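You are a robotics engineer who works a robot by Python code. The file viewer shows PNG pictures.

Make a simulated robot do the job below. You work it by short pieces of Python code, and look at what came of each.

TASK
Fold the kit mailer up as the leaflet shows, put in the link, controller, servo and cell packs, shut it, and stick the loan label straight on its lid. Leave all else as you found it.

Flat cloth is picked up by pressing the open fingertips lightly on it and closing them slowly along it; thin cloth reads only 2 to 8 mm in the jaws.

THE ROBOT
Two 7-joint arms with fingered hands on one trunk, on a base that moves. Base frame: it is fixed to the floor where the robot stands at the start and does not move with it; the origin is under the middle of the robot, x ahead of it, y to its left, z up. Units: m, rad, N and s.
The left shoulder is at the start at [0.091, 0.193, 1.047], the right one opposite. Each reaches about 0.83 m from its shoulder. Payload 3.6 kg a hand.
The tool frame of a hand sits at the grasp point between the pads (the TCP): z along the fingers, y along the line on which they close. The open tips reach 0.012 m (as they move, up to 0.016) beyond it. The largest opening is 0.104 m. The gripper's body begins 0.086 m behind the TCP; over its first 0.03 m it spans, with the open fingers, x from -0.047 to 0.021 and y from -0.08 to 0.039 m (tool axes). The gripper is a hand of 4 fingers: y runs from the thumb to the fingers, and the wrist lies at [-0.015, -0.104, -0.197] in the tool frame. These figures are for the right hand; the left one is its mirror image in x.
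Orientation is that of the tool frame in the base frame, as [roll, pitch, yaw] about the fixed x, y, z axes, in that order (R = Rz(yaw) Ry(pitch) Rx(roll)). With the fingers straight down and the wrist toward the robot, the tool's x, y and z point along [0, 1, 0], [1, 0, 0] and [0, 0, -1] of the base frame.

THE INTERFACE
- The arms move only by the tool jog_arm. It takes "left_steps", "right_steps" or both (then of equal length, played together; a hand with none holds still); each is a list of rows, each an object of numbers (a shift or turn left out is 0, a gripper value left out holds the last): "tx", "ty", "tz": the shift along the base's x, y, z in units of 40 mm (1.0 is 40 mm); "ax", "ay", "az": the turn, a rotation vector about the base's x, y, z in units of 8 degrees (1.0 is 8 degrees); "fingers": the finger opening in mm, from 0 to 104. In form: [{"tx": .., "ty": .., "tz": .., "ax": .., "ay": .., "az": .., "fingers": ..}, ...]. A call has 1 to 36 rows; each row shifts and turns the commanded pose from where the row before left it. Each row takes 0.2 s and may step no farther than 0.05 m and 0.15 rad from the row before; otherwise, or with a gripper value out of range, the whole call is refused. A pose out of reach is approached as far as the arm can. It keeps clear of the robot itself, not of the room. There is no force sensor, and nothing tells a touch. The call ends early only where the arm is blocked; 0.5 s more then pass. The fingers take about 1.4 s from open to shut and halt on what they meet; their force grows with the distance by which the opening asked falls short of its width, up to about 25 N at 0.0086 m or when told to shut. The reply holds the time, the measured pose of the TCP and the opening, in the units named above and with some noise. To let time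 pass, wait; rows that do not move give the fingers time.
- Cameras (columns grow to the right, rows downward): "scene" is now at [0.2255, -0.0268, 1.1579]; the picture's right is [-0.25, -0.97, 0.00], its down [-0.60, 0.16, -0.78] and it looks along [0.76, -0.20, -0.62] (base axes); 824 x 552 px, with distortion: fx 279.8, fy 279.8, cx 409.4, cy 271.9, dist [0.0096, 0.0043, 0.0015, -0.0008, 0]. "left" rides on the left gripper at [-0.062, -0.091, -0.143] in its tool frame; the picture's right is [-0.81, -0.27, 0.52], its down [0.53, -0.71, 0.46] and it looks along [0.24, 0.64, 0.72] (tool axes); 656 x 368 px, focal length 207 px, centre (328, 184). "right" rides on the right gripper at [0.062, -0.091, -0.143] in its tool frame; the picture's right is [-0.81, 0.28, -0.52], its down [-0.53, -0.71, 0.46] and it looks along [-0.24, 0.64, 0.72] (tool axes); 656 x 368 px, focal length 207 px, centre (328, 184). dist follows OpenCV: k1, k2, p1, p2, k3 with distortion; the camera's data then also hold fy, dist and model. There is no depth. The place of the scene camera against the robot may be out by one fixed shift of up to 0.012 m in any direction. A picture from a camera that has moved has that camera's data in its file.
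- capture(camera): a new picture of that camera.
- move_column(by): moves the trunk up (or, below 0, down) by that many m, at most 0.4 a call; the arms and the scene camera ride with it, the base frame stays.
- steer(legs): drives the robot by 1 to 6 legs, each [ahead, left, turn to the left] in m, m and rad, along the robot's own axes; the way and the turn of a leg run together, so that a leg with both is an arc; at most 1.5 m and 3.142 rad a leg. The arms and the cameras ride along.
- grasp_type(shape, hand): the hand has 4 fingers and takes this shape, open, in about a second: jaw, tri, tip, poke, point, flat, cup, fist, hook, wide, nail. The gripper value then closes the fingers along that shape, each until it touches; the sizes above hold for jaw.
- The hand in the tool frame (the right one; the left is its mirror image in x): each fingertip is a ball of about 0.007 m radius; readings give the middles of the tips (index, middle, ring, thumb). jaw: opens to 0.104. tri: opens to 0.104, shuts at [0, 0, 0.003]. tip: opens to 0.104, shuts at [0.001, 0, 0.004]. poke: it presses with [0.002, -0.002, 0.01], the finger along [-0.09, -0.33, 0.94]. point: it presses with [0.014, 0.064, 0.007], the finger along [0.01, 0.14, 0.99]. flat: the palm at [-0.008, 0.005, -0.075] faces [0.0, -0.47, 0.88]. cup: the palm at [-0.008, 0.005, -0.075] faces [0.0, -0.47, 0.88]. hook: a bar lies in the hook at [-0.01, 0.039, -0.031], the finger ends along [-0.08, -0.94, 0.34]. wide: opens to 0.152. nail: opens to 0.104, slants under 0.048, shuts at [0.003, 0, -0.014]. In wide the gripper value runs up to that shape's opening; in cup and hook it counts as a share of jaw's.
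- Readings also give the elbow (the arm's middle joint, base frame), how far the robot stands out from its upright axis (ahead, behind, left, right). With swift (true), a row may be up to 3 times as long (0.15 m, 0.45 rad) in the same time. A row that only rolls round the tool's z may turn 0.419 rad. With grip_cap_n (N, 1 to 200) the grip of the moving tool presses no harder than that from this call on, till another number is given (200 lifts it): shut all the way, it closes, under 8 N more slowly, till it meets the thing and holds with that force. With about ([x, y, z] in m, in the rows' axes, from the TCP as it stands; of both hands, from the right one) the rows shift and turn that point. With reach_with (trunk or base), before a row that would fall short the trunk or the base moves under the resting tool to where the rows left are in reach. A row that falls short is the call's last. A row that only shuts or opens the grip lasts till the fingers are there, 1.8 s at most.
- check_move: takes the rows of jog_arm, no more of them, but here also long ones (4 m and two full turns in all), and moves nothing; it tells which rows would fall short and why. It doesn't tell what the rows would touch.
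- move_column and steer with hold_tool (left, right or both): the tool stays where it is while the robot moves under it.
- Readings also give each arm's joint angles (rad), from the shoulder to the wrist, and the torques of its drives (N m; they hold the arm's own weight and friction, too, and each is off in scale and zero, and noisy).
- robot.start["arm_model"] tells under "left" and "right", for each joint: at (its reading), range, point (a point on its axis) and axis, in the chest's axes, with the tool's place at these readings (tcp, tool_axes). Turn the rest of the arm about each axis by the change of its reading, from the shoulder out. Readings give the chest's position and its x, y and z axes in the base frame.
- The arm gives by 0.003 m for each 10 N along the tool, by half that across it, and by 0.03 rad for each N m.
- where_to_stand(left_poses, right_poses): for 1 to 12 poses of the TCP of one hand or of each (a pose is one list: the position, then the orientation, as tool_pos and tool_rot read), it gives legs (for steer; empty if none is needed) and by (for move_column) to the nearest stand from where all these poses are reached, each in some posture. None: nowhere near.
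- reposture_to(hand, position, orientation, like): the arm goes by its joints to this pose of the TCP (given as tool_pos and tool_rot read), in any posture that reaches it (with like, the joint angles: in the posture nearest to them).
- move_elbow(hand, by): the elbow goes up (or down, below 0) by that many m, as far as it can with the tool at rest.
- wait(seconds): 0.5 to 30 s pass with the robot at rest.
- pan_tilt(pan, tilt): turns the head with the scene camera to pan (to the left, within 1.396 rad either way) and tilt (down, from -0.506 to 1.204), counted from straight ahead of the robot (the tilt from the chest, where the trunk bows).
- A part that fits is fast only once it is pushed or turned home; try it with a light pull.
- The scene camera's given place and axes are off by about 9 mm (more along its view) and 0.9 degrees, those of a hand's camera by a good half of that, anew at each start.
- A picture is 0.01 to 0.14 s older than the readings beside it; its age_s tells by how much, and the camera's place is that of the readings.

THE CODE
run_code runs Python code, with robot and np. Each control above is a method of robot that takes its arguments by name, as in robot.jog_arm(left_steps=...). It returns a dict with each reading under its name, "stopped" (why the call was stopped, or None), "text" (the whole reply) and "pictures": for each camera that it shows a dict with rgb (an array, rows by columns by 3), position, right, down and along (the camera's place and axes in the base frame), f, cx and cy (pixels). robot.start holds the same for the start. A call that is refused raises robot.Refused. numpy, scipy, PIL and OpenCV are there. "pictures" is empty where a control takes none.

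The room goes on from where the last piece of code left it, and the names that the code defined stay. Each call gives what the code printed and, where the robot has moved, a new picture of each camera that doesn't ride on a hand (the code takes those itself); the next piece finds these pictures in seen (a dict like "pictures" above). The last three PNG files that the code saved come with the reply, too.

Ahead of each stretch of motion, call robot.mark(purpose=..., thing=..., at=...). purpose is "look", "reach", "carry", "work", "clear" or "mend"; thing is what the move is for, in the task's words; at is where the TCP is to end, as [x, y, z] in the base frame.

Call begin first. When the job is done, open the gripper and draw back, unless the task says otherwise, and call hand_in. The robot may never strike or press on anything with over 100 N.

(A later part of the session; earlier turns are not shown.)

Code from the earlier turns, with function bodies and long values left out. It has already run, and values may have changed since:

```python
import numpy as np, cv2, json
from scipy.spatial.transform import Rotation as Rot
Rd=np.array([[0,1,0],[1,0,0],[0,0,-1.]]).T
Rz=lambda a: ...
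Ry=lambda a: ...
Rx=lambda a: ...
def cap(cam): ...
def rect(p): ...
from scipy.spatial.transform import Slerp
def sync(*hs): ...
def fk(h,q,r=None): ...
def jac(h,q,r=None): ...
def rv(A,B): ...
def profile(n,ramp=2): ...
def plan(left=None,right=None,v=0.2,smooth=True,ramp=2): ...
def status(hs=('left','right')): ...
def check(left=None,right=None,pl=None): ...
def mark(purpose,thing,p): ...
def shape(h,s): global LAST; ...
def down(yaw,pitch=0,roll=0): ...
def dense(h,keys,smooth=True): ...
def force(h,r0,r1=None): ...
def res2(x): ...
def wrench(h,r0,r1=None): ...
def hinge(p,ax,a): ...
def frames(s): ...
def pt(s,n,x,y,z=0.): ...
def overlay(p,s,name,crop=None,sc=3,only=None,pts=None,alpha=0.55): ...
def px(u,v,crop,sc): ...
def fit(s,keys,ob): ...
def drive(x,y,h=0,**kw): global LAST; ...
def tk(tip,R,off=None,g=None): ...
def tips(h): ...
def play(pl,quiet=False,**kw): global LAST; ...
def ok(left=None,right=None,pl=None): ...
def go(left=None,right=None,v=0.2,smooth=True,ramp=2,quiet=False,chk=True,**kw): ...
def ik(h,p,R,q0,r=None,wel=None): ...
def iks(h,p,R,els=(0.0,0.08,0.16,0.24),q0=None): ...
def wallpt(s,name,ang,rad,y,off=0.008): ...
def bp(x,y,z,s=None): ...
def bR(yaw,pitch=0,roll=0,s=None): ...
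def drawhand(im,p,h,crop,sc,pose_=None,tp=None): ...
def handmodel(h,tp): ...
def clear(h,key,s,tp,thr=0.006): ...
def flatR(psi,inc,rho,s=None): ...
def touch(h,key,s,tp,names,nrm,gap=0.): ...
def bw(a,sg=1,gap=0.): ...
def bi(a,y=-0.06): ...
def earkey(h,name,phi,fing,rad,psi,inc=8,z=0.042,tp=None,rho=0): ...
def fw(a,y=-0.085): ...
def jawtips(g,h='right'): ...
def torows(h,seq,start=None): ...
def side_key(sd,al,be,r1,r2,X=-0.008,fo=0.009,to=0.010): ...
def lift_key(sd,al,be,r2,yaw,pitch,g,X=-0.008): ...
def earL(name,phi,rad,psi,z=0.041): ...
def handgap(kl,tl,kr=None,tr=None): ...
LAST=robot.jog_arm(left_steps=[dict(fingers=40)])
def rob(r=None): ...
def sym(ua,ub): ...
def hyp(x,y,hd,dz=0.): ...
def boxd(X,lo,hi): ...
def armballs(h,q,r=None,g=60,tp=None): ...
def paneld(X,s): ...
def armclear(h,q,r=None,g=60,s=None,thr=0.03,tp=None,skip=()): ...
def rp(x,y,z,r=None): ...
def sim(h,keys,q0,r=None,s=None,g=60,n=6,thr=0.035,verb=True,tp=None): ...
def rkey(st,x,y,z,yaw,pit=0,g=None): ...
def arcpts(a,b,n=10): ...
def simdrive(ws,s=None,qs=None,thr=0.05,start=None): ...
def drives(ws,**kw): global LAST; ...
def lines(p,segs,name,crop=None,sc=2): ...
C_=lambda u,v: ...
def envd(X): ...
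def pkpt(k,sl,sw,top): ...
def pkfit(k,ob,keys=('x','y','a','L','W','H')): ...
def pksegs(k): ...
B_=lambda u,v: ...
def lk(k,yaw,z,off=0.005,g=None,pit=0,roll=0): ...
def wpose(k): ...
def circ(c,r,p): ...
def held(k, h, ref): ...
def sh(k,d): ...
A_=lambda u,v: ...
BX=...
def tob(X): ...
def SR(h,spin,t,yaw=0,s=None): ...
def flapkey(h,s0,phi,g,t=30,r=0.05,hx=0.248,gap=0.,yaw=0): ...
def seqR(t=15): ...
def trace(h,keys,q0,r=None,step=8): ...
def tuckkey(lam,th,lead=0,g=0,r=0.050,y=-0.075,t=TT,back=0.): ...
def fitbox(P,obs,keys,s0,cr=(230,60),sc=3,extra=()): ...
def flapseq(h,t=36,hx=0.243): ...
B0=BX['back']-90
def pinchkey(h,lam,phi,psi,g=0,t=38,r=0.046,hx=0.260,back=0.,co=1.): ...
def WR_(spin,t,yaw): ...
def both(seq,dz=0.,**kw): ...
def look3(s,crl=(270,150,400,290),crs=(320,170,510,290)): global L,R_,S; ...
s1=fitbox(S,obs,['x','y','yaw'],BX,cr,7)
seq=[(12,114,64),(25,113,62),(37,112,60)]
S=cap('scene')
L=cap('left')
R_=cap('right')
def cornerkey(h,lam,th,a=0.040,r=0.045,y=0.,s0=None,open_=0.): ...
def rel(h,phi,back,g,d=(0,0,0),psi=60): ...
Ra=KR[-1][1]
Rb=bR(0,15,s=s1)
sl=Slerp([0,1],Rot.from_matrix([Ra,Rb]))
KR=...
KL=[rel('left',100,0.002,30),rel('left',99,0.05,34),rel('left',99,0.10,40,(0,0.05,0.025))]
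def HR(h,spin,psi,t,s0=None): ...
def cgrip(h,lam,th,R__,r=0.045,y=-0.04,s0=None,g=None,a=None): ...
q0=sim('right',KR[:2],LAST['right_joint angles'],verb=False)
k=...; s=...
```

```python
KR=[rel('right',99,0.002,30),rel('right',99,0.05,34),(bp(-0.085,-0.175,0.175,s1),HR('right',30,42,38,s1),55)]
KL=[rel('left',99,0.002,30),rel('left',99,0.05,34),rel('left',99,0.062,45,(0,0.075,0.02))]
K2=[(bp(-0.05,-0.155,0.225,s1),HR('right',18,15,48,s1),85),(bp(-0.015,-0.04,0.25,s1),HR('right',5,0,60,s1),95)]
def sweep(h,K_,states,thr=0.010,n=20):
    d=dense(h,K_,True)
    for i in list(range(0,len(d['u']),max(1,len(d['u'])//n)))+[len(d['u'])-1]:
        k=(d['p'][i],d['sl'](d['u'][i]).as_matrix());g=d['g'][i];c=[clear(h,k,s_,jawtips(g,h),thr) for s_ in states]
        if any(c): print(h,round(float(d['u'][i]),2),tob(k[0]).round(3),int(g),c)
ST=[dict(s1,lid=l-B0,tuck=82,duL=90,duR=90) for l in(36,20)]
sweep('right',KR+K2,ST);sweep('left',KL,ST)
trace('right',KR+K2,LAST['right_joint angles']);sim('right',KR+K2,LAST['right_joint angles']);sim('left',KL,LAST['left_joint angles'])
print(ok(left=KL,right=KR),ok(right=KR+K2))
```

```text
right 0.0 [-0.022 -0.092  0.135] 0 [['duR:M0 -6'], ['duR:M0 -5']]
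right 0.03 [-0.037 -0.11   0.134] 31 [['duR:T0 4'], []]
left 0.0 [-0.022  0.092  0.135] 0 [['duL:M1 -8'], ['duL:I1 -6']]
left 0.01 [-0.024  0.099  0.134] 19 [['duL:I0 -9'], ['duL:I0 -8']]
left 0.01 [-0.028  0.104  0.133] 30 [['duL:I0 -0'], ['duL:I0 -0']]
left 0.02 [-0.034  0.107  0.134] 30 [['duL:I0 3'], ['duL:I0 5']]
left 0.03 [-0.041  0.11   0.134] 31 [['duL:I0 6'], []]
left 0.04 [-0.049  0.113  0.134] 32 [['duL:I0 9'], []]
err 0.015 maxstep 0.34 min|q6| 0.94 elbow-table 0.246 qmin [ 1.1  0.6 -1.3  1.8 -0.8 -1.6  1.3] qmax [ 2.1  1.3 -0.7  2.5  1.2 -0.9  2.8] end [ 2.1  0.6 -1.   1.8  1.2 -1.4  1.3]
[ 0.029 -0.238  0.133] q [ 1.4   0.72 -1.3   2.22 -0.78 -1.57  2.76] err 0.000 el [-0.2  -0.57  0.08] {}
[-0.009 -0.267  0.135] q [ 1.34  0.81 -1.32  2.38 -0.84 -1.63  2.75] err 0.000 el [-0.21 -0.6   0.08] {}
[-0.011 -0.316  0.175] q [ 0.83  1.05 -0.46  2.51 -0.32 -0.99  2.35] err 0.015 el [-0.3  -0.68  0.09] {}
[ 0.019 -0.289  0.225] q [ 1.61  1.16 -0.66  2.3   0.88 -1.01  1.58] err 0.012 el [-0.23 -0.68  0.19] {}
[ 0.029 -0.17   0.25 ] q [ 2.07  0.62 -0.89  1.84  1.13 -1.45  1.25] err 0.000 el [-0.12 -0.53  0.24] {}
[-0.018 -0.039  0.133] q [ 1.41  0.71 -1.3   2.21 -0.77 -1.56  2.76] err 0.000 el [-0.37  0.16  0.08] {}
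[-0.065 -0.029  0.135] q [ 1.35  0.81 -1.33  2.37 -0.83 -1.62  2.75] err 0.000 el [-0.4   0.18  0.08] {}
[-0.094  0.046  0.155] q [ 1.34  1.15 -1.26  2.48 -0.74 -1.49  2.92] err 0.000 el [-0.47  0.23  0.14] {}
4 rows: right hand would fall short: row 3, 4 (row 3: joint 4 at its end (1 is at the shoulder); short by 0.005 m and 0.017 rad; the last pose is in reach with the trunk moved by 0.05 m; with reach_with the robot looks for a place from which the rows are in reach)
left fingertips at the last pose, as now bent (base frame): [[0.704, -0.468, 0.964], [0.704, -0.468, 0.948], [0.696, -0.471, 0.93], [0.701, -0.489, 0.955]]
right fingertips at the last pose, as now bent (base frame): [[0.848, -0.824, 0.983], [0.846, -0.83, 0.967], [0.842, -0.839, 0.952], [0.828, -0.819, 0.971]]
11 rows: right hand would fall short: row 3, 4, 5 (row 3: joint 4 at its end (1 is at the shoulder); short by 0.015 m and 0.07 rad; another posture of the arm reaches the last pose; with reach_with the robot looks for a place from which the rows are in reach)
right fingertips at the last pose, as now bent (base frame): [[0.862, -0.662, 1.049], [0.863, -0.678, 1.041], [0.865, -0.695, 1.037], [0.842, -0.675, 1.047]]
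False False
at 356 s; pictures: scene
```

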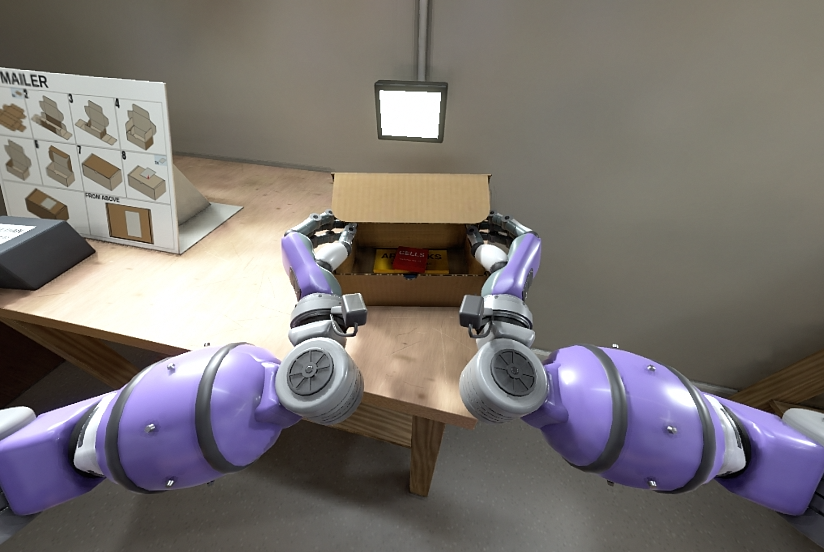

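```python
KR=[rel('right',99,0.002,30),rel('right',99,0.046,34),(bp(-0.052,-0.165,0.16,s1),HR('right',32,40,35,s1),50)]
K2=[(bp(-0.02,-0.165,0.215,s1),HR('right',18,12,42,s1),85),(bp(-0.015,-0.04,0.25,s1),HR('right',5,0,60,s1),95)]
sweep('right',KR+K2,ST,n=40)
trace('right',KR+K2,LAST['right_joint angles']);sim('right',KR+K2,LAST['right_joint angles'])
print(ok(left=KL,right=KR),ok(right=KR+K2))
```

```text
right 0.0 [-0.022 -0.092  0.135] 0 [['duR:M0 -6'], ['duR:M0 -5']]
right 0.01 [-0.027 -0.104  0.133] 30 [['duR:I0 8'], ['duR:I0 8']]
right 0.03 [-0.038 -0.11   0.134] 31 [['duR:T0 4'], []]
right 0.04 [-0.054 -0.115  0.134] 32 [['duR:T0 9'], []]
err 0.000 maxstep 0.39 min|q6| 0.57 elbow-table 0.246 qmin [ 1.3  0.7 -1.4  1.8 -0.8 -1.6  1.4] qmax [ 2.4  1.3 -1.2  2.4  1.3 -0.6  2.8] end [ 2.4  0.8 -1.4  1.8  1.3 -1.1  1.4]
[ 0.029 -0.238  0.133] q [ 1.4   0.72 -1.3   2.22 -0.78 -1.57  2.76] err 0.000 el [-0.2  -0.57  0.08] {}
[-0.006 -0.264  0.135] q [ 1.35  0.81 -1.32  2.36 -0.83 -1.63  2.75] err 0.000 el [-0.21 -0.6   0.08] {}
[ 0.019 -0.3    0.16 ] q [ 1.5   1.21 -1.26  2.42 -0.52 -1.1   2.77] err 0.000 el [-0.25 -0.69  0.17] {}
[ 0.051 -0.293  0.215] q [ 2.11  1.3  -1.35  2.14  0.92 -0.57  1.65] err 0.000 el [-0.24 -0.7   0.25] {}
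[ 0.029 -0.17   0.25 ] q [ 2.43  0.75 -1.39  1.84  1.33 -1.13  1.37] err 0.000 el [-0.14 -0.57  0.32] {}
True True
at 356 s; pictures: scene
```

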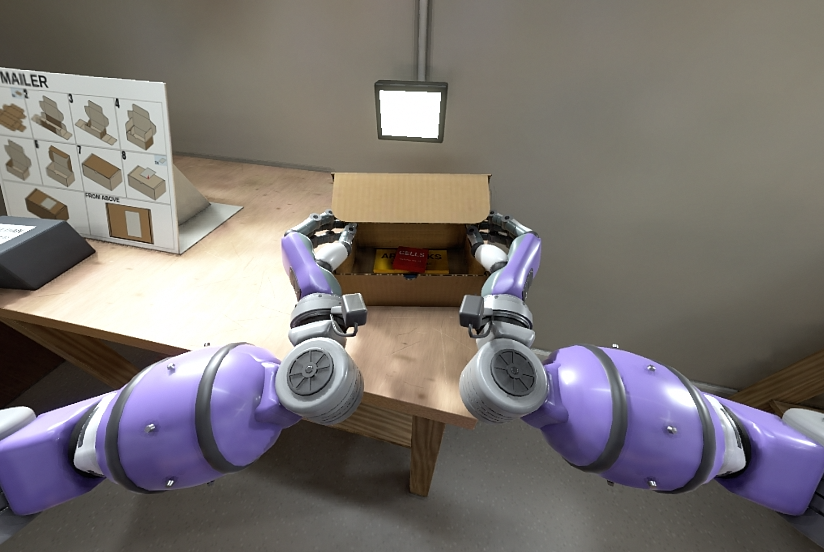

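```python
mark('clear','dust flaps of the kit mailer',KR[-1][0])
go(left=KL[:1],right=KR[:1],v=0.025,ramp=1)
S=cap('scene');L=cap('left');R_=cap('right');print(LAST['left_fingertips'],LAST['right_fingertips'])
s=dict(s1,lid=30-B0,tuck=82,duL=90,duR=90)
overlay(S,s,'s.png',(290,130,530,340),5);overlay(L,None,'l.png',(150,100,600,368),3);overlay(R_,None,'r.png',(56,100,506,368),3)
```

```text
t 357.3 rows 4
left W [-0.0185 -0.0383  0.1336] err mm [-0.6  0.3  0.2] rot err [0.2 0.1 0. ] grip 0.0319 q [1.403, 0.71, -1.293, 2.217, -0.775, -1.555, 2.751] elbow [-0.37  0.16  0.07]
right W [ 0.0298 -0.2382  0.1324] err mm [ 0.7 -0.4 -1. ] rot err [-0.1 -0.2  0.3] grip 0.0303 q [1.396, 0.719, -1.292, 2.217, -0.785, -1.555, 2.758] elbow [-0.2  -0.57  0.08]
[[-0.0059, 0.0266, 0.0036], [0.0118, 0.0232, 0.004], [0.0276, 0.0209, -0.0007], [-0.0007, -0.0221, 0.0025]] [[0.0064, 0.0276, 0.0027], [-0.0106, 0.023, 0.0044], [-0.0272, 0.0208, 0.0002], [0.0002, -0.0227, 0.0029]]
at 357 s; pictures: scene, s.png, l.png, r.png
```

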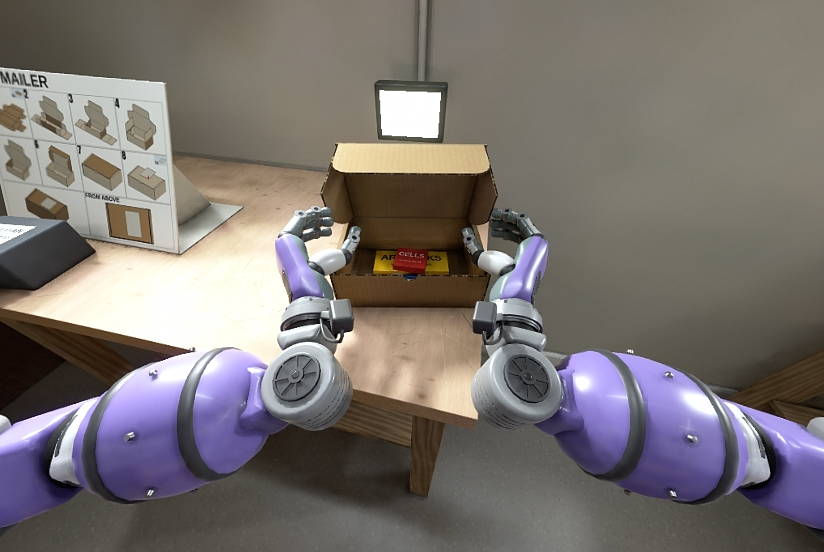

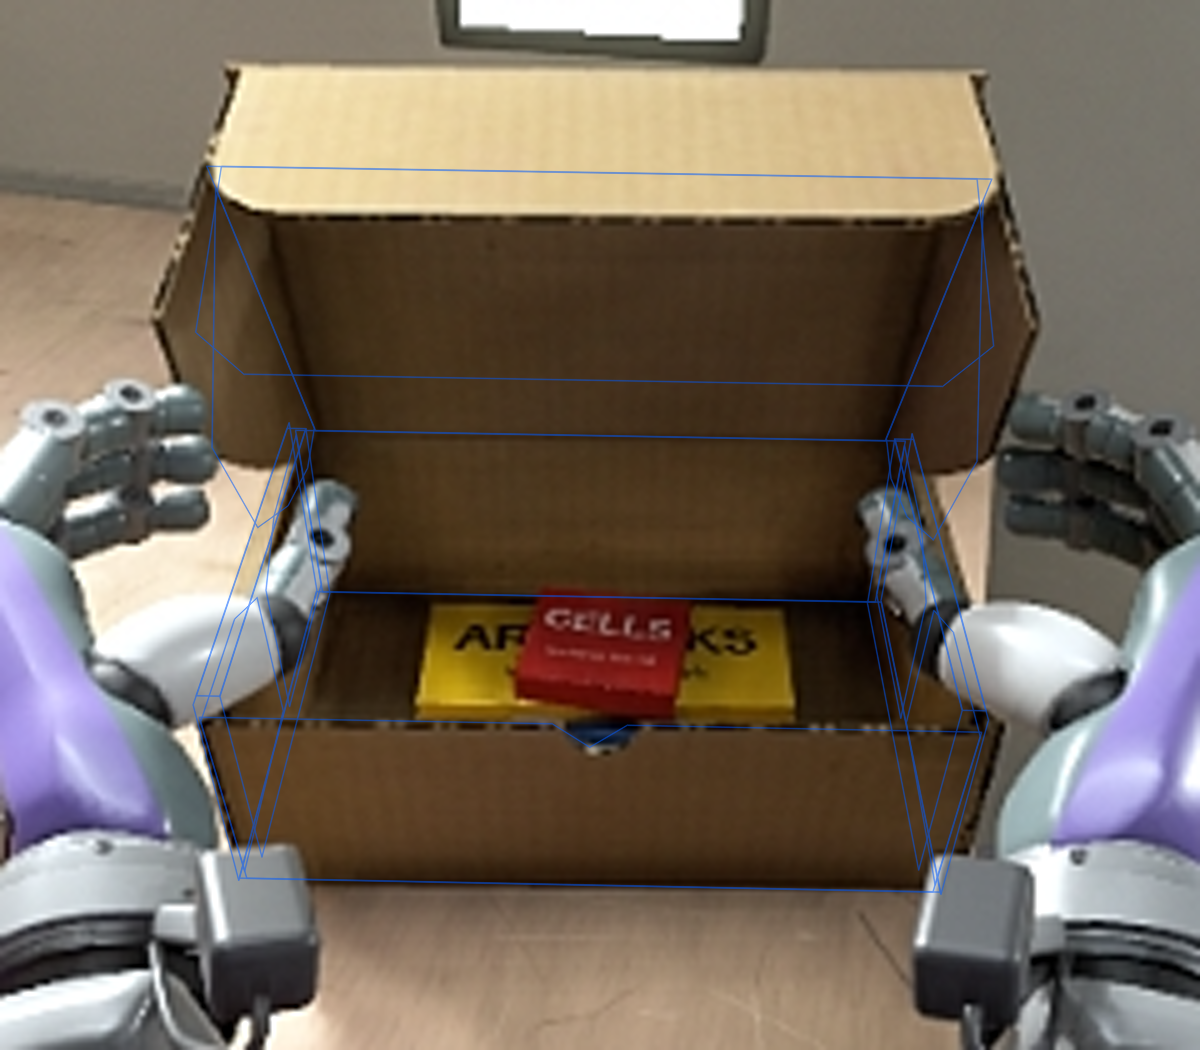

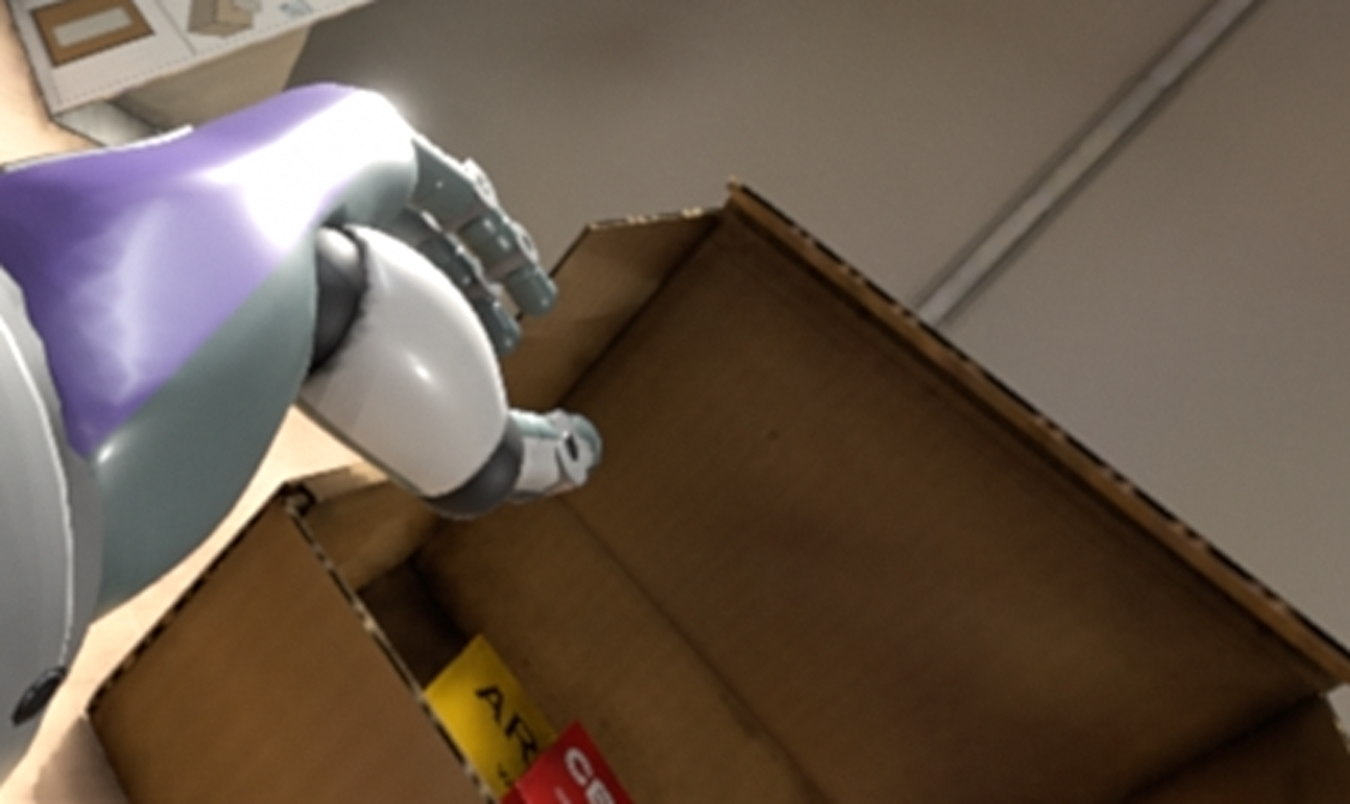

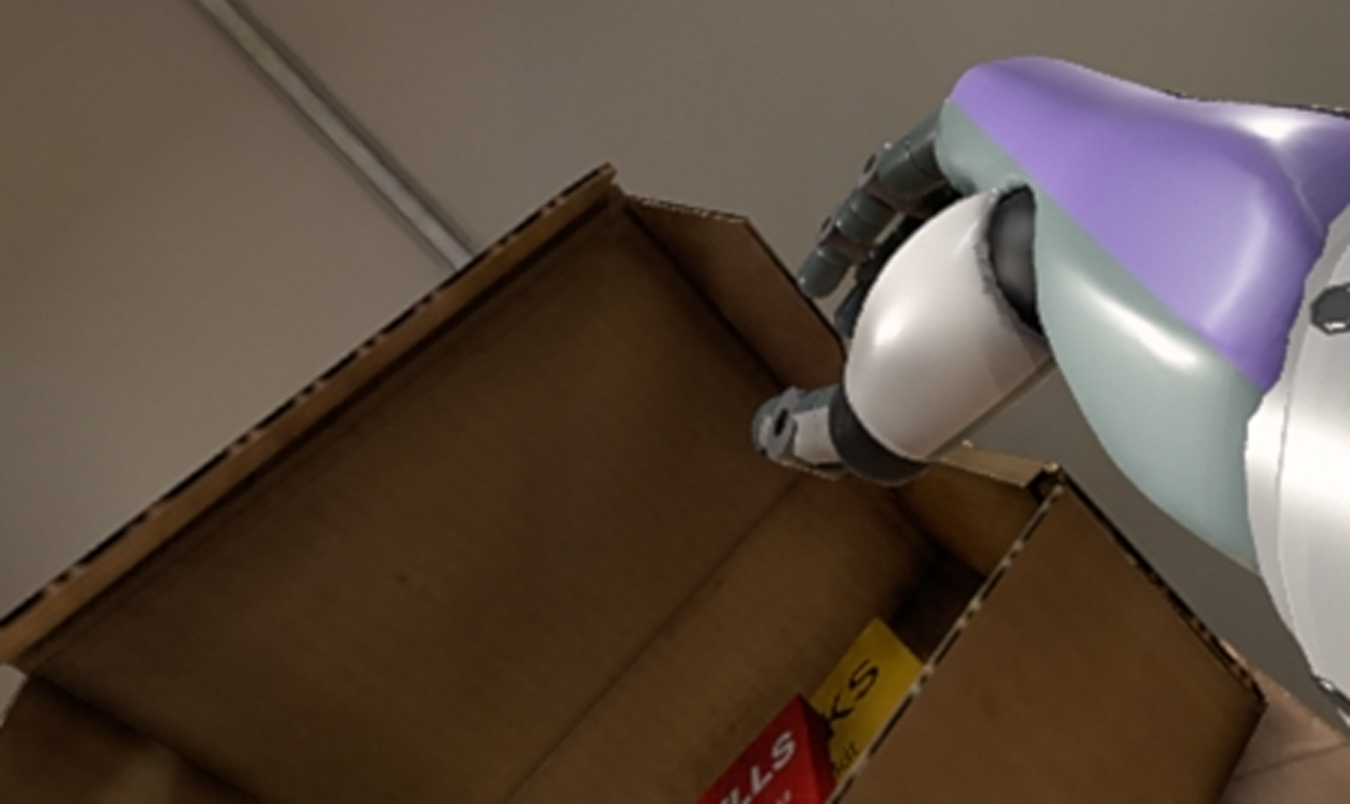

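```python
cr=(290,130,530,340)
obs=[('front',-0.077,0.1165,243,880),('front',-0.156,0.1145,208,723),('front',-0.156,-0.1145,992,733),('front',-0.146,0,600,750),
('lid',0.155,0.107,312,433),('lid',0.155,-0.107,893,440),('lid',0.305,0.107,230,72),('lid',0.305,-0.107,982,78),
('duL',0.274,0.176,155,318),('duR',0.274,-0.176,1037,322),('tuck',0.375,0.088,262,214),('tuck',0.375,-0.088,940,223)]
ex=[(L,'duL',0.274,0.176,px(590,226,(150,100),3)),(R_,'duR',0.274,-0.176,px(750,218,(56,100),3))]
s3=fitbox(S,obs,['x','y','yaw','lid','tuck','duL','duR'],dict(s1,lid=13,tuck=82,duL=75,duR=75),cr,5,ex)
overlay(S,s3,'s.png',cr,5);overlay(L,s3,'l.png',(150,100,600,368),3);overlay(R_,s3,'r.png',(56,100,506,368),3)
```

```text
fit {'x': 0.0355, 'y': -0.1289, 'yaw': 12.9878, 'lid': 14.6688, 'tuck': 85.3213, 'duL': 78.0802, 'duR': 79.6366} res [0.9, 0.3, -0.2, -0.5, -0.5, -0.9, -0.3, -0.6, 0.9, -0.1, -1.3, -0.3, -0.5, -1.0, 0.1, -0.5, 2.1, 0.1, -0.8, 1.3, -0.9, 0.5, 1.9, 0.2, -2.1, -0.2, -1.8, -2.9]
at 357 s; pictures: s.png, l.png, r.png
```

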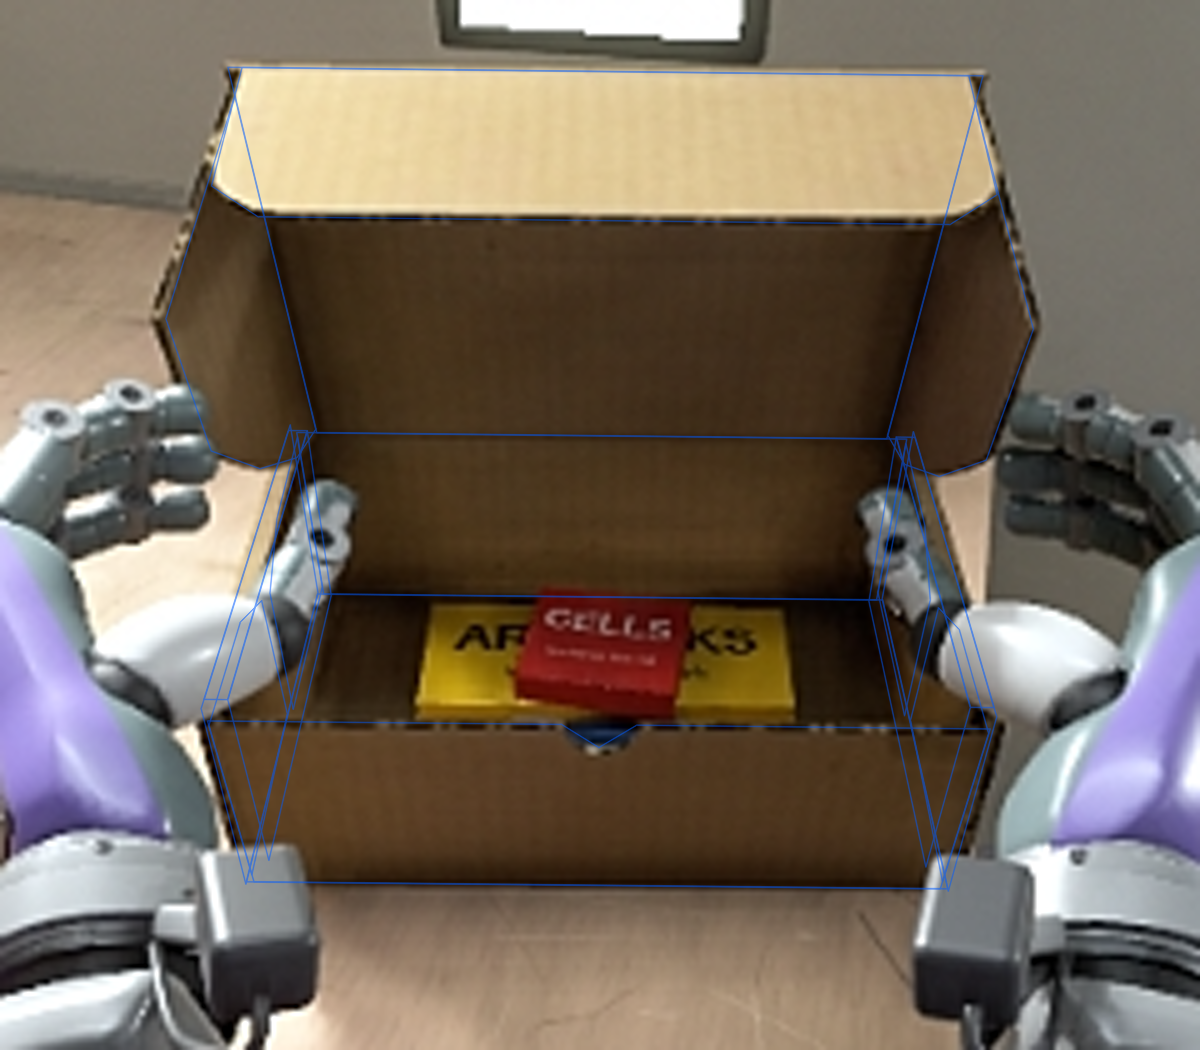

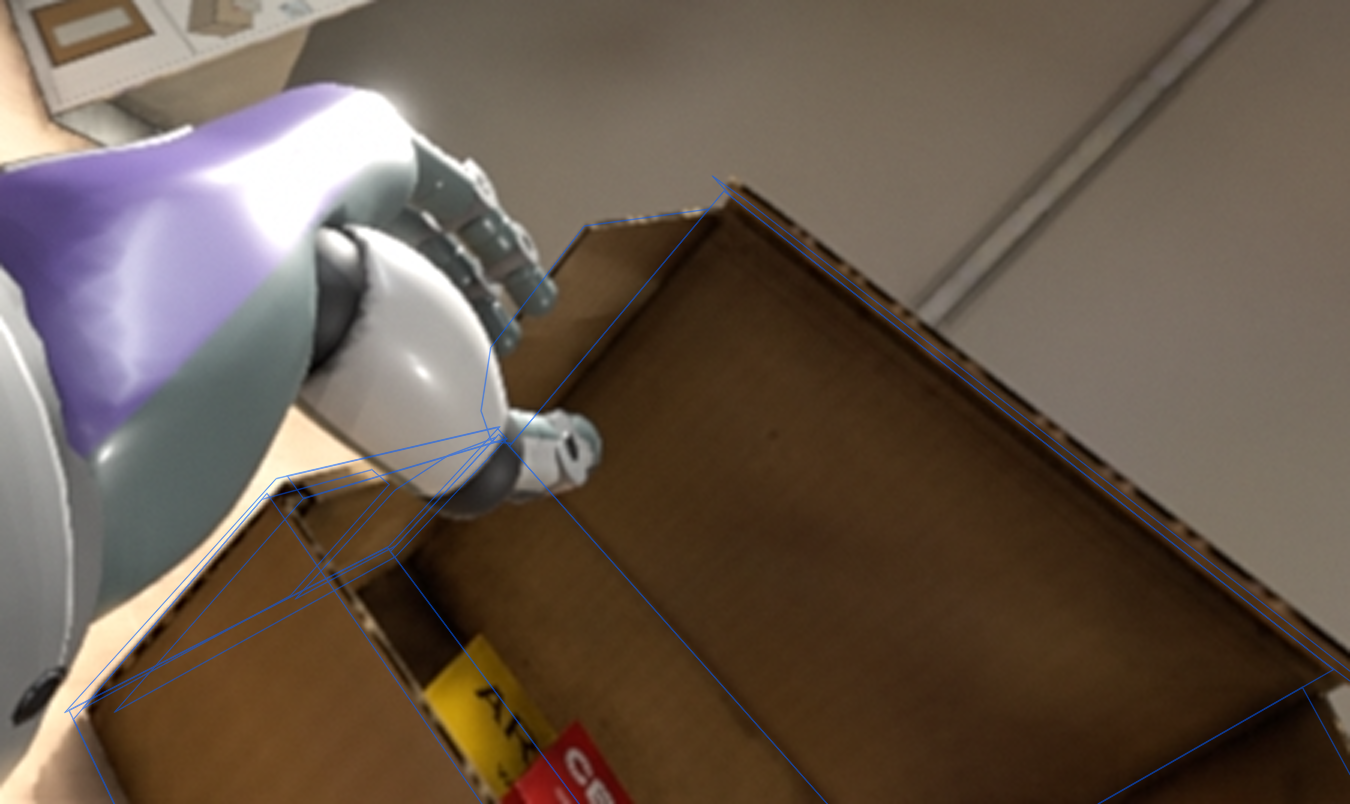

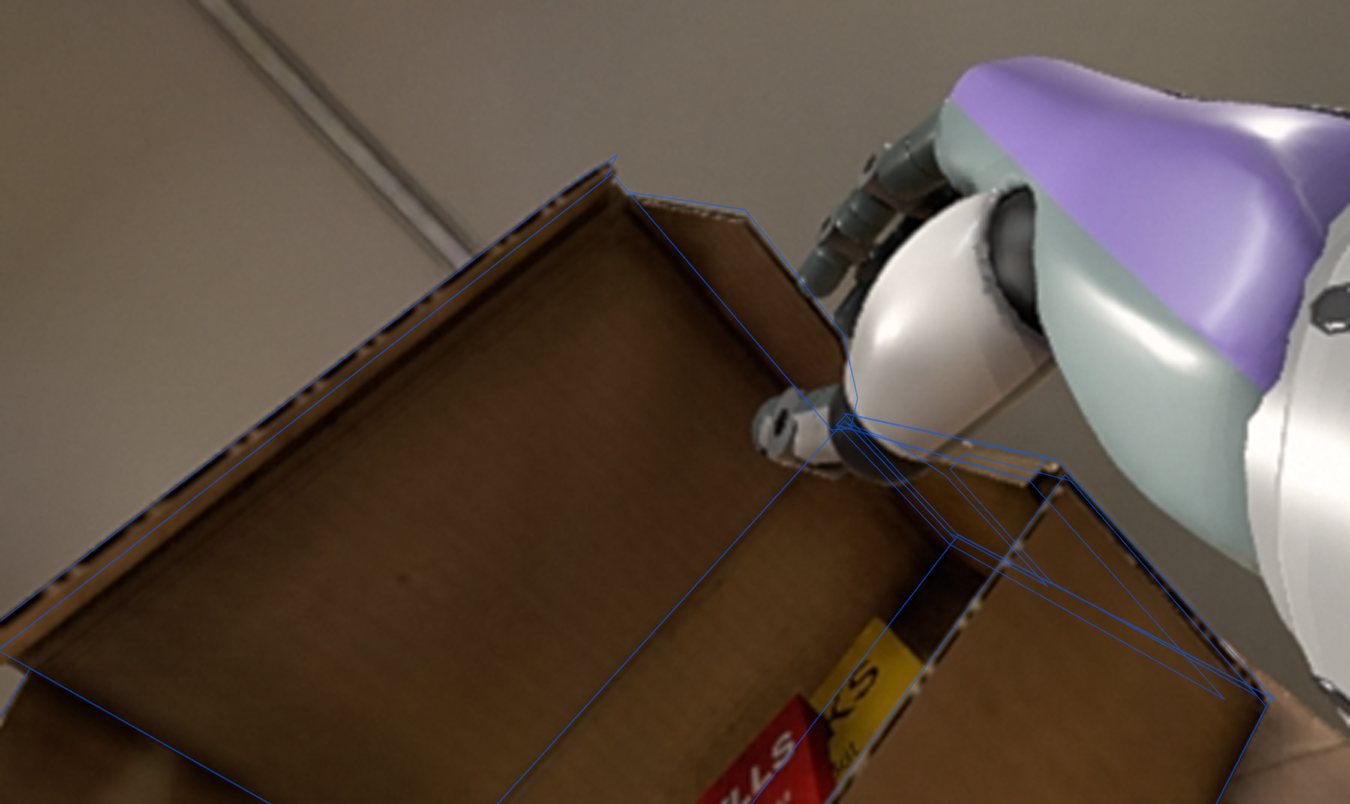

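```python
BX=dict(BX,x=s3['x'],y=s3['y'],yaw=s3['yaw'])
def pushkey(h,lam,phi,spin,psi=22,t=30,hx=0.270,r=0.028,gap=0.):
    n='duL' if h=='left' else 'duR';sg=1 if h=='left' else -1
    s=dict(BX,lid=lam-B0,tuck=84,duL=phi,duR=phi);R__=HR(h,spin,psi,t);tp=jawtips(0,h)@R__.T;nr=frames(s)[n][:3,2]
    m=(tp[0]+tp[3])/2;p=pt(s,n,hx,sg*(0.107+r))-m
    p=p-nr*(((tp-m)@nr).max()+0.0085+gap)
    return (p,R__,0),s
def mir(h,x,y,z): return bp(x,y*(1 if h=='left' else -1),z)
KA={h:[(mir(h,-0.036,0.135,0.143),HR(h,33,50,34),15),(mir(h,-0.008,0.158,0.168),HR(h,22,32,31),0),pushkey(h,15.5,78,15,gap=0.006)[0]] for h in('left','right')}
KB={h:[pushkey(h,15.5,102,15)[0]] for h in KA}
arc=[(27,20),(38,26),(49,32),(60,38)]
KC={h:[pushkey(h,l,102,sp)[0] for l,sp in arc] for h in KA}
for h in KA:
    sweep(h,KA[h],[s3],n=30)
    for (l,sp),k in zip(arc,KC[h]): print(l,tob(k[0]).round(3),clear(h,k,dict(BX,lid=l-B0,tuck=84,duL=97,duR=97),jawtips(0,h),0.012))
    trace(h,KA[h]+KB[h]+KC[h],LAST[h+'_joint angles'])
sim('right',KA['right']+KB['right']+KC['right'],LAST['right_joint angles'],g=0)
print(ok(**{h:KA[h]+KB[h]+KC[h] for h in KA}))
```

```text
left 0.0 [-0.032  0.1    0.133] 30 [['duL:I0 0']]
left 0.01 [-0.033  0.106  0.135] 28 [['duL:I0 -0']]
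left 0.02 [-0.034  0.111  0.136] 26 [['duL:I0 1']]
left 0.02 [-0.035  0.116  0.137] 24 [['duL:I0 4']]
left 0.03 [-0.036  0.121  0.138] 22 [['duL:I0 6']]
left 0.04 [-0.036  0.125  0.139] 20 [['duL:I0 9']]
left 0.24 [0.015 0.141 0.179] 0 [['duL:T0 9']]
left 0.24 [0.019 0.137 0.181] 0 [['duL:T0 6']]
left 0.25 [0.021 0.134 0.182] 0 [['duL:T0 4']]
27 [-0.003  0.114  0.167] ['lid:I1 9', 'duL:T0 -4']
38 [-0.018  0.114  0.15 ] ['lid:I1 9', 'duL:T0 -4']
49 [-0.03   0.114  0.131] ['lid:I1 9', 'duL:T0 -4']
60 [-0.039  0.114  0.11 ] ['lid:I1 9', 'duL:T0 -4', 'soL:R0 8', 'spL:R0 8']
err 0.000 maxstep 0.36 min|q6| 0.46 elbow-table 0.160 qmin [ 1.2  0.7 -1.4  2.  -1.1 -1.6  2.3] qmax [ 2.   1.2 -1.   2.3  0.3 -0.5  3. ] end [ 1.2  1.1 -1.   2.1 -1.1 -0.5  3. ]
right 0.0 [-0.031 -0.105  0.133] 30 [['duR:I0 -3']]
right 0.01 [-0.032 -0.11   0.135] 27 [['duR:I0 -1']]
right 0.02 [-0.033 -0.115  0.136] 25 [['duR:I0 3']]
right 0.02 [-0.034 -0.12   0.137] 23 [['duR:I0 6']]
right 0.03 [-0.035 -0.124  0.138] 21 [['duR:I0 9']]
right 0.24 [ 0.019 -0.137  0.181] 0 [['duR:T0 7']]
right 0.25 [ 0.021 -0.134  0.182] 0 [['duR:T0 5']]
27 [-0.003 -0.114  0.167] ['lid:I1 9', 'duR:T0 -4']
38 [-0.018 -0.114  0.15 ] ['lid:I1 9', 'duR:T0 -4']
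49 [-0.03  -0.114  0.131] ['lid:I1 9', 'duR:T0 -4']
60 [-0.039 -0.114  0.11 ] ['lid:I1 9', 'duR:T0 -4', 'soR:R0 8', 'spR:R0 8']
err 0.000 maxstep 0.35 min|q6| 0.51 elbow-table 0.284 qmin [ 1.2  0.7 -1.4  2.1 -1.  -1.6  2.3] qmax [ 2.   1.2 -1.1  2.3  0.3 -0.5  3. ] end [ 1.2  1.1 -1.1  2.1 -1.  -0.6  3. ]
[ 0.031 -0.269  0.143] q [ 1.44  0.96 -1.27  2.33 -0.63 -1.34  2.76] err 0.000 el [-0.21 -0.63  0.12] {}
[ 0.063 -0.285  0.168] q [ 1.67  1.22 -1.23  2.24 -0.16 -0.74  2.65] err 0.000 el [-0.24 -0.68  0.19] {}
[ 0.086 -0.254  0.182] q [ 1.95  1.15 -1.38  2.05  0.31 -0.51  2.32] err 0.000 el [-0.21 -0.67  0.22] {}
[ 0.077 -0.236  0.181] q [ 1.93  1.11 -1.36  2.09  0.27 -0.58  2.34] err 0.000 el [-0.2  -0.66  0.21] {}
[ 0.058 -0.241  0.167] q [ 1.77  1.14 -1.29  2.16 -0.01 -0.58  2.48] err 0.000 el [-0.21 -0.67  0.19] {}
[ 0.043 -0.244  0.15 ] q [ 1.57  1.15 -1.2   2.19 -0.34 -0.59  2.64] err 0.000 el [-0.23 -0.67  0.17] {}
[ 0.031 -0.247  0.131] q [ 1.39  1.13 -1.13  2.18 -0.69 -0.59  2.81] err 0.000 el [-0.24 -0.67  0.15] {}
[ 0.024 -0.249  0.11 ] q [ 1.24  1.09 -1.08  2.13 -1.04 -0.61  3.  ] err 0.000 el [-0.25 -0.67  0.12] {}
True
at 357 s; pictures: scene
```

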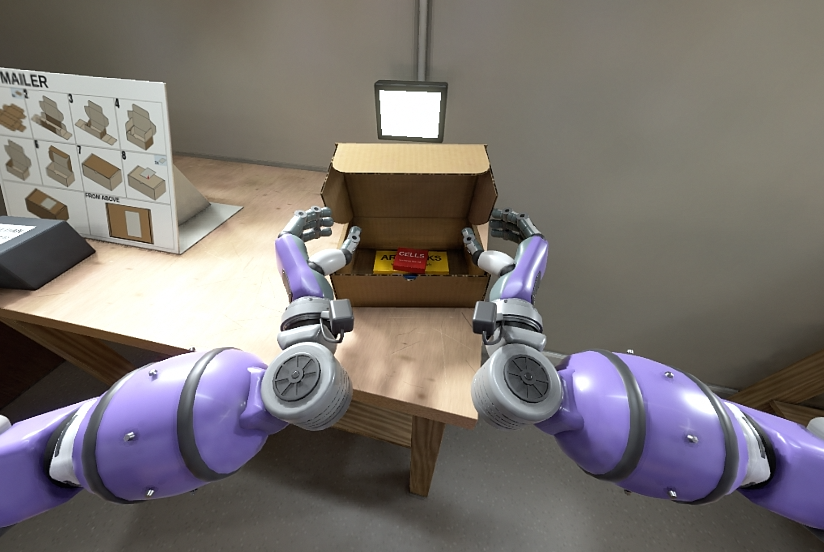

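```python
KA={h:[(mir(h,-0.043,0.125,0.138),HR(h,35,54,34),20),(mir(h,-0.012,0.160,0.166),HR(h,22,32,31),0),pushkey(h,15.5,78,15,gap=0.007)[0]] for h in('left','right')}
for h in KA: sweep(h,KA[h],[s3],n=30)
mark('mend','dust flaps of the kit mailer',KB['right'][0][0])
go(**KA,v=0.16,grip_cap_n=14,quiet=True)
go(**KB,v=0.035,ramp=1)
print(LAST['left_fingertips'],LAST['right_fingertips'])
S=cap('scene');L=cap('left');R_=cap('right')
s=dict(s3,duL=97,duR=97)
overlay(S,s,'s.png',cr,5);overlay(L,s,'l.png',(150,100,600,368),3);overlay(R_,s,'r.png',(56,100,506,368),3)
```

```text
left 0.0 [-0.032  0.1    0.133] 30 [['duL:I0 0']]
left 0.01 [-0.035  0.106  0.134] 27 [['duL:I0 2']]
left 0.02 [-0.039  0.112  0.135] 25 [['duL:I0 6']]
left 0.24 [0.018 0.138 0.181] 0 [['duL:T0 7']]
left 0.25 [0.022 0.135 0.182] 0 [['duL:T0 5']]
right 0.0 [-0.031 -0.105  0.133] 30 [['duR:I0 -3']]
right 0.01 [-0.034 -0.11   0.134] 27 [['duR:I0 2']]
right 0.02 [-0.038 -0.116  0.135] 25 [['duR:I0 7']]
right 0.24 [ 0.018 -0.138  0.181] 0 [['duR:T0 8']]
right 0.25 [ 0.022 -0.135  0.182] 0 [['duR:T0 6']]
t 361.9 rows 5
left W [ 0.025  -0.0123  0.181 ] err mm [-0.6  1.8  0.4] rot err [-0.1  0.2  0.4] grip 0.0001 q [1.95, 1.114, -1.375, 2.072, 0.305, -0.545, 2.321] elbow [-0.42  0.24  0.21]
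right W [ 0.0778 -0.2382  0.1793] err mm [ 0.9 -1.7 -1.3] rot err [ 0.1  0.  -0. ] grip 0.0 q [1.913, 1.11, -1.34, 2.094, 0.279, -0.585, 2.33] elbow [-0.2  -0.66  0.21]
[[-0.0061, 0.0047, 0.004], [0.0114, 0.0017, 0.003], [0.0282, 0.0041, 0.0], [0.0009, -0.0024, 0.0017]] [[0.0074, 0.0053, 0.004], [-0.0097, 0.003, 0.0045], [-0.027, 0.0042, 0.0004], [0.0004, -0.0016, 0.0016]]
at 362 s; pictures: scene, s.png, l.png, r.png
```

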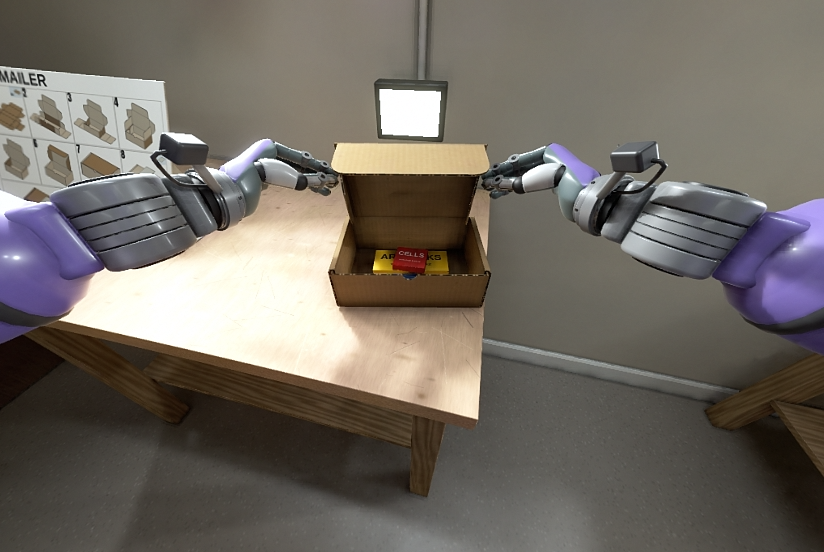

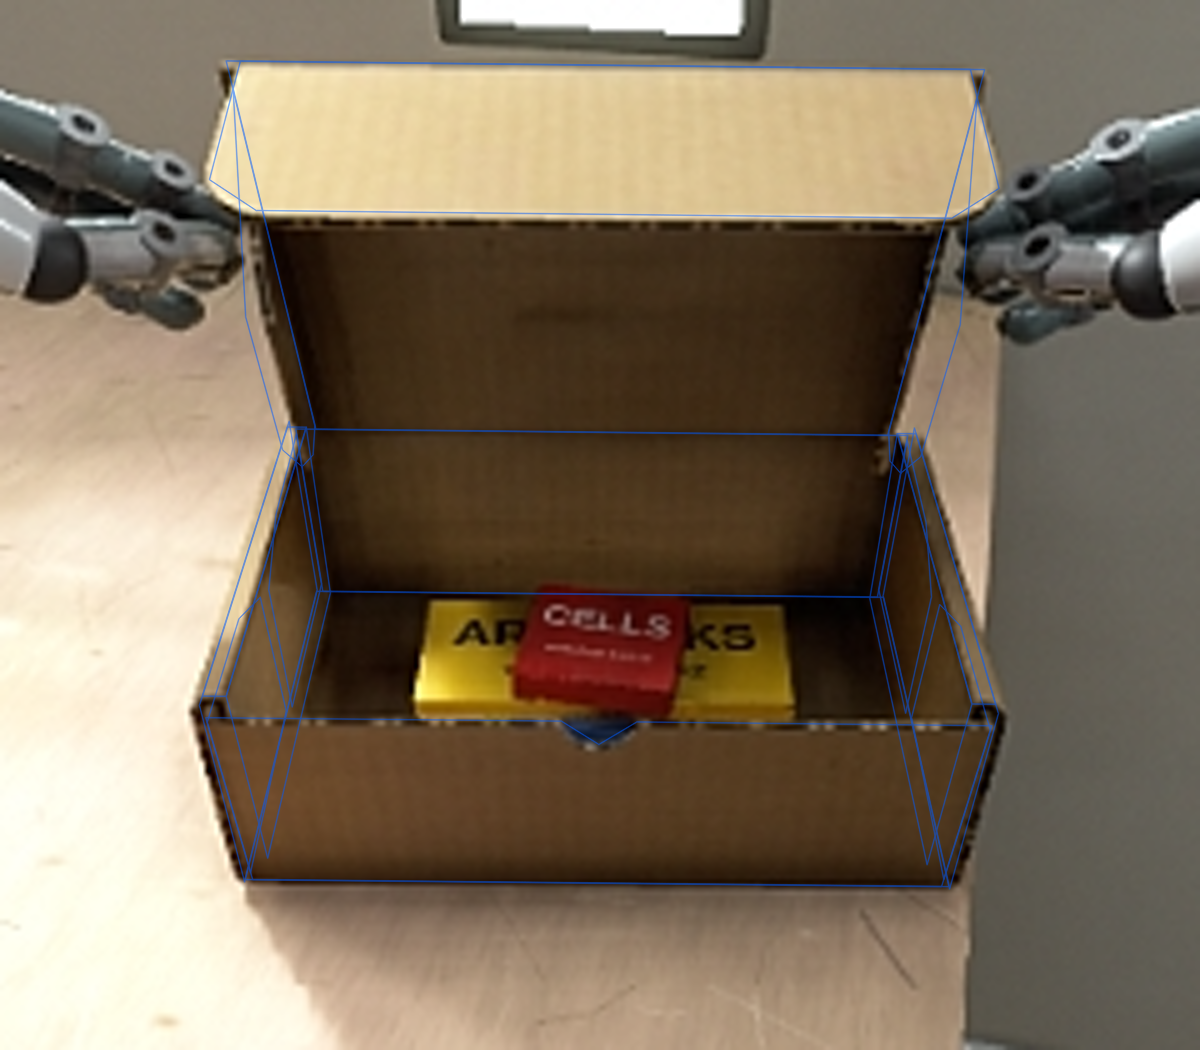

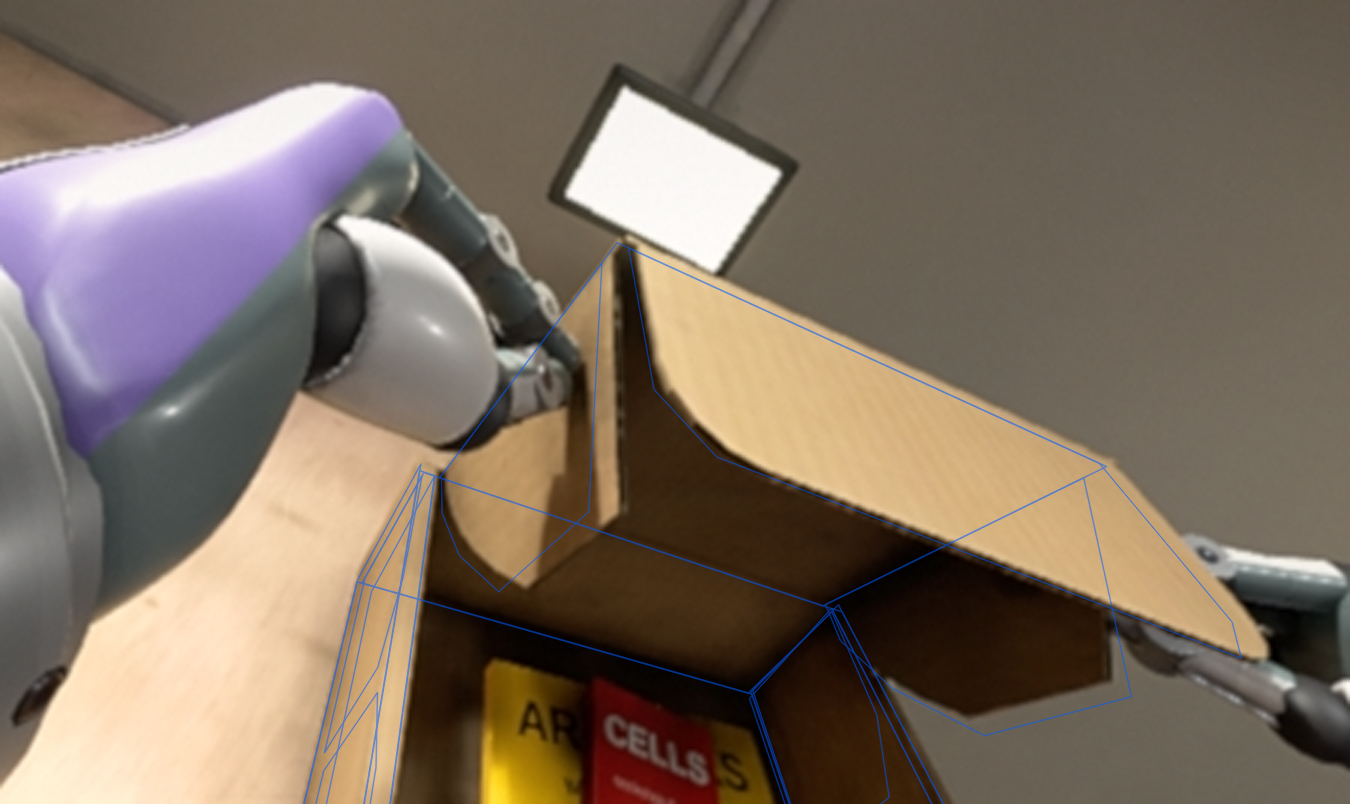

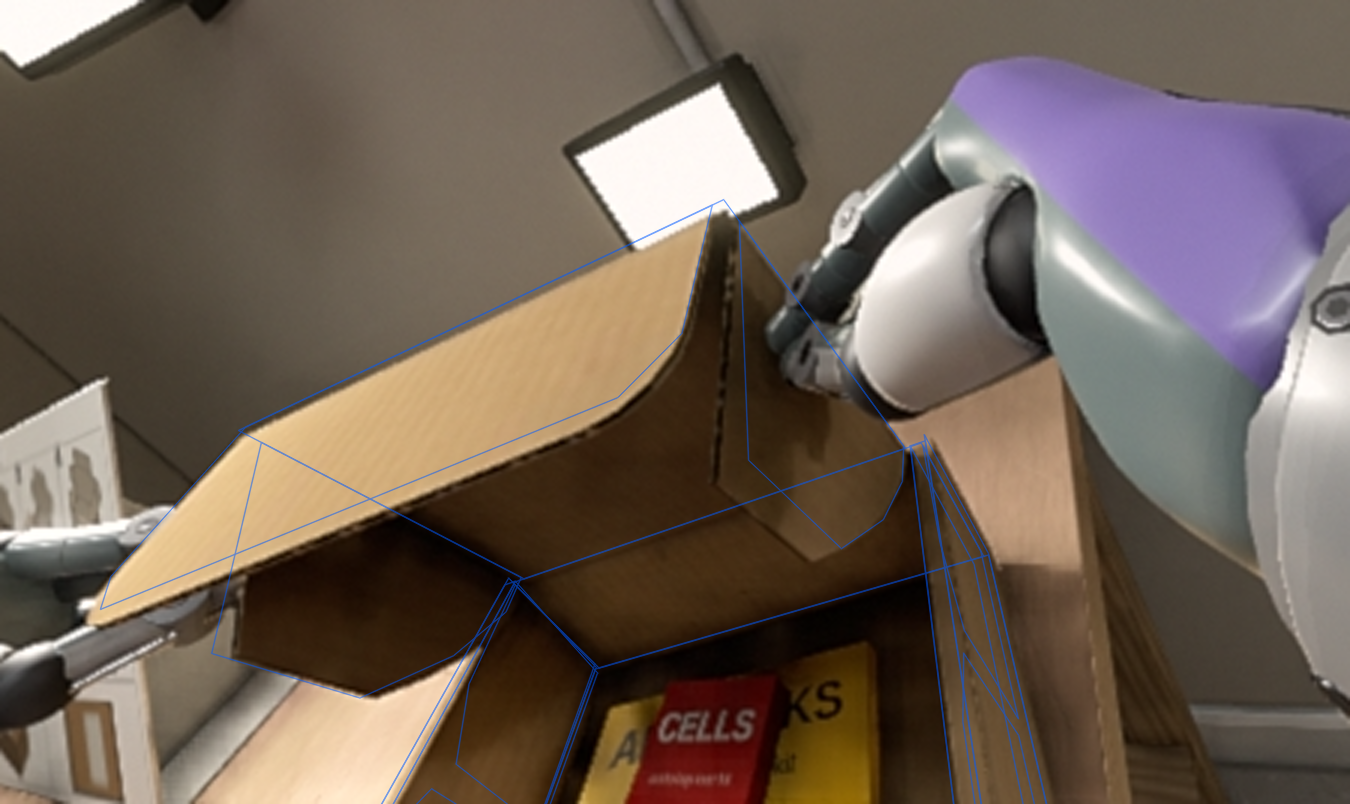

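```python
mark('work','lid of the kit mailer',KC['right'][-1][0])
go(**{h:KC[h][:2] for h in KC},v=0.07,ramp=2)
print(LAST['left_fingertips'],LAST['right_fingertips'])
S=cap('scene');L=cap('left');R_=cap('right')
s=dict(s3,lid=38-B0,duL=103,duR=103)
overlay(S,s,'s.png',cr,5);overlay(L,s,'l.png',(150,100,600,368),3);overlay(R_,s,'r.png',(56,100,506,368),3)
```

```text
t 363.9 rows 7
left W [-0.0088 -0.0217  0.1518] err mm [-0.7  0.1  1.7] rot err [0.1 0.2 0.1] grip 0.0001 q [1.552, 1.148, -1.162, 2.178, -0.309, -0.539, 2.609] elbow [-0.45  0.23  0.17]
right W [ 0.0431 -0.2445  0.1492] err mm [-0.  -0.2 -0.9] rot err [-0.1  0.1 -0. ] grip 0.0 q [1.555, 1.147, -1.183, 2.196, -0.333, -0.586, 2.63] elbow [-0.23 -0.67  0.17]
[[-0.0061, 0.0047, 0.004], [0.0114, 0.0017, 0.003], [0.0282, 0.0041, 0.0], [0.0009, -0.0024, 0.0017]] [[0.0065, 0.0054, 0.0054], [-0.0097, 0.003, 0.0045], [-0.027, 0.0042, 0.0004], [-0.0009, -0.0021, 0.0026]]
at 364 s; pictures: scene, s.png, l.png, r.png
```

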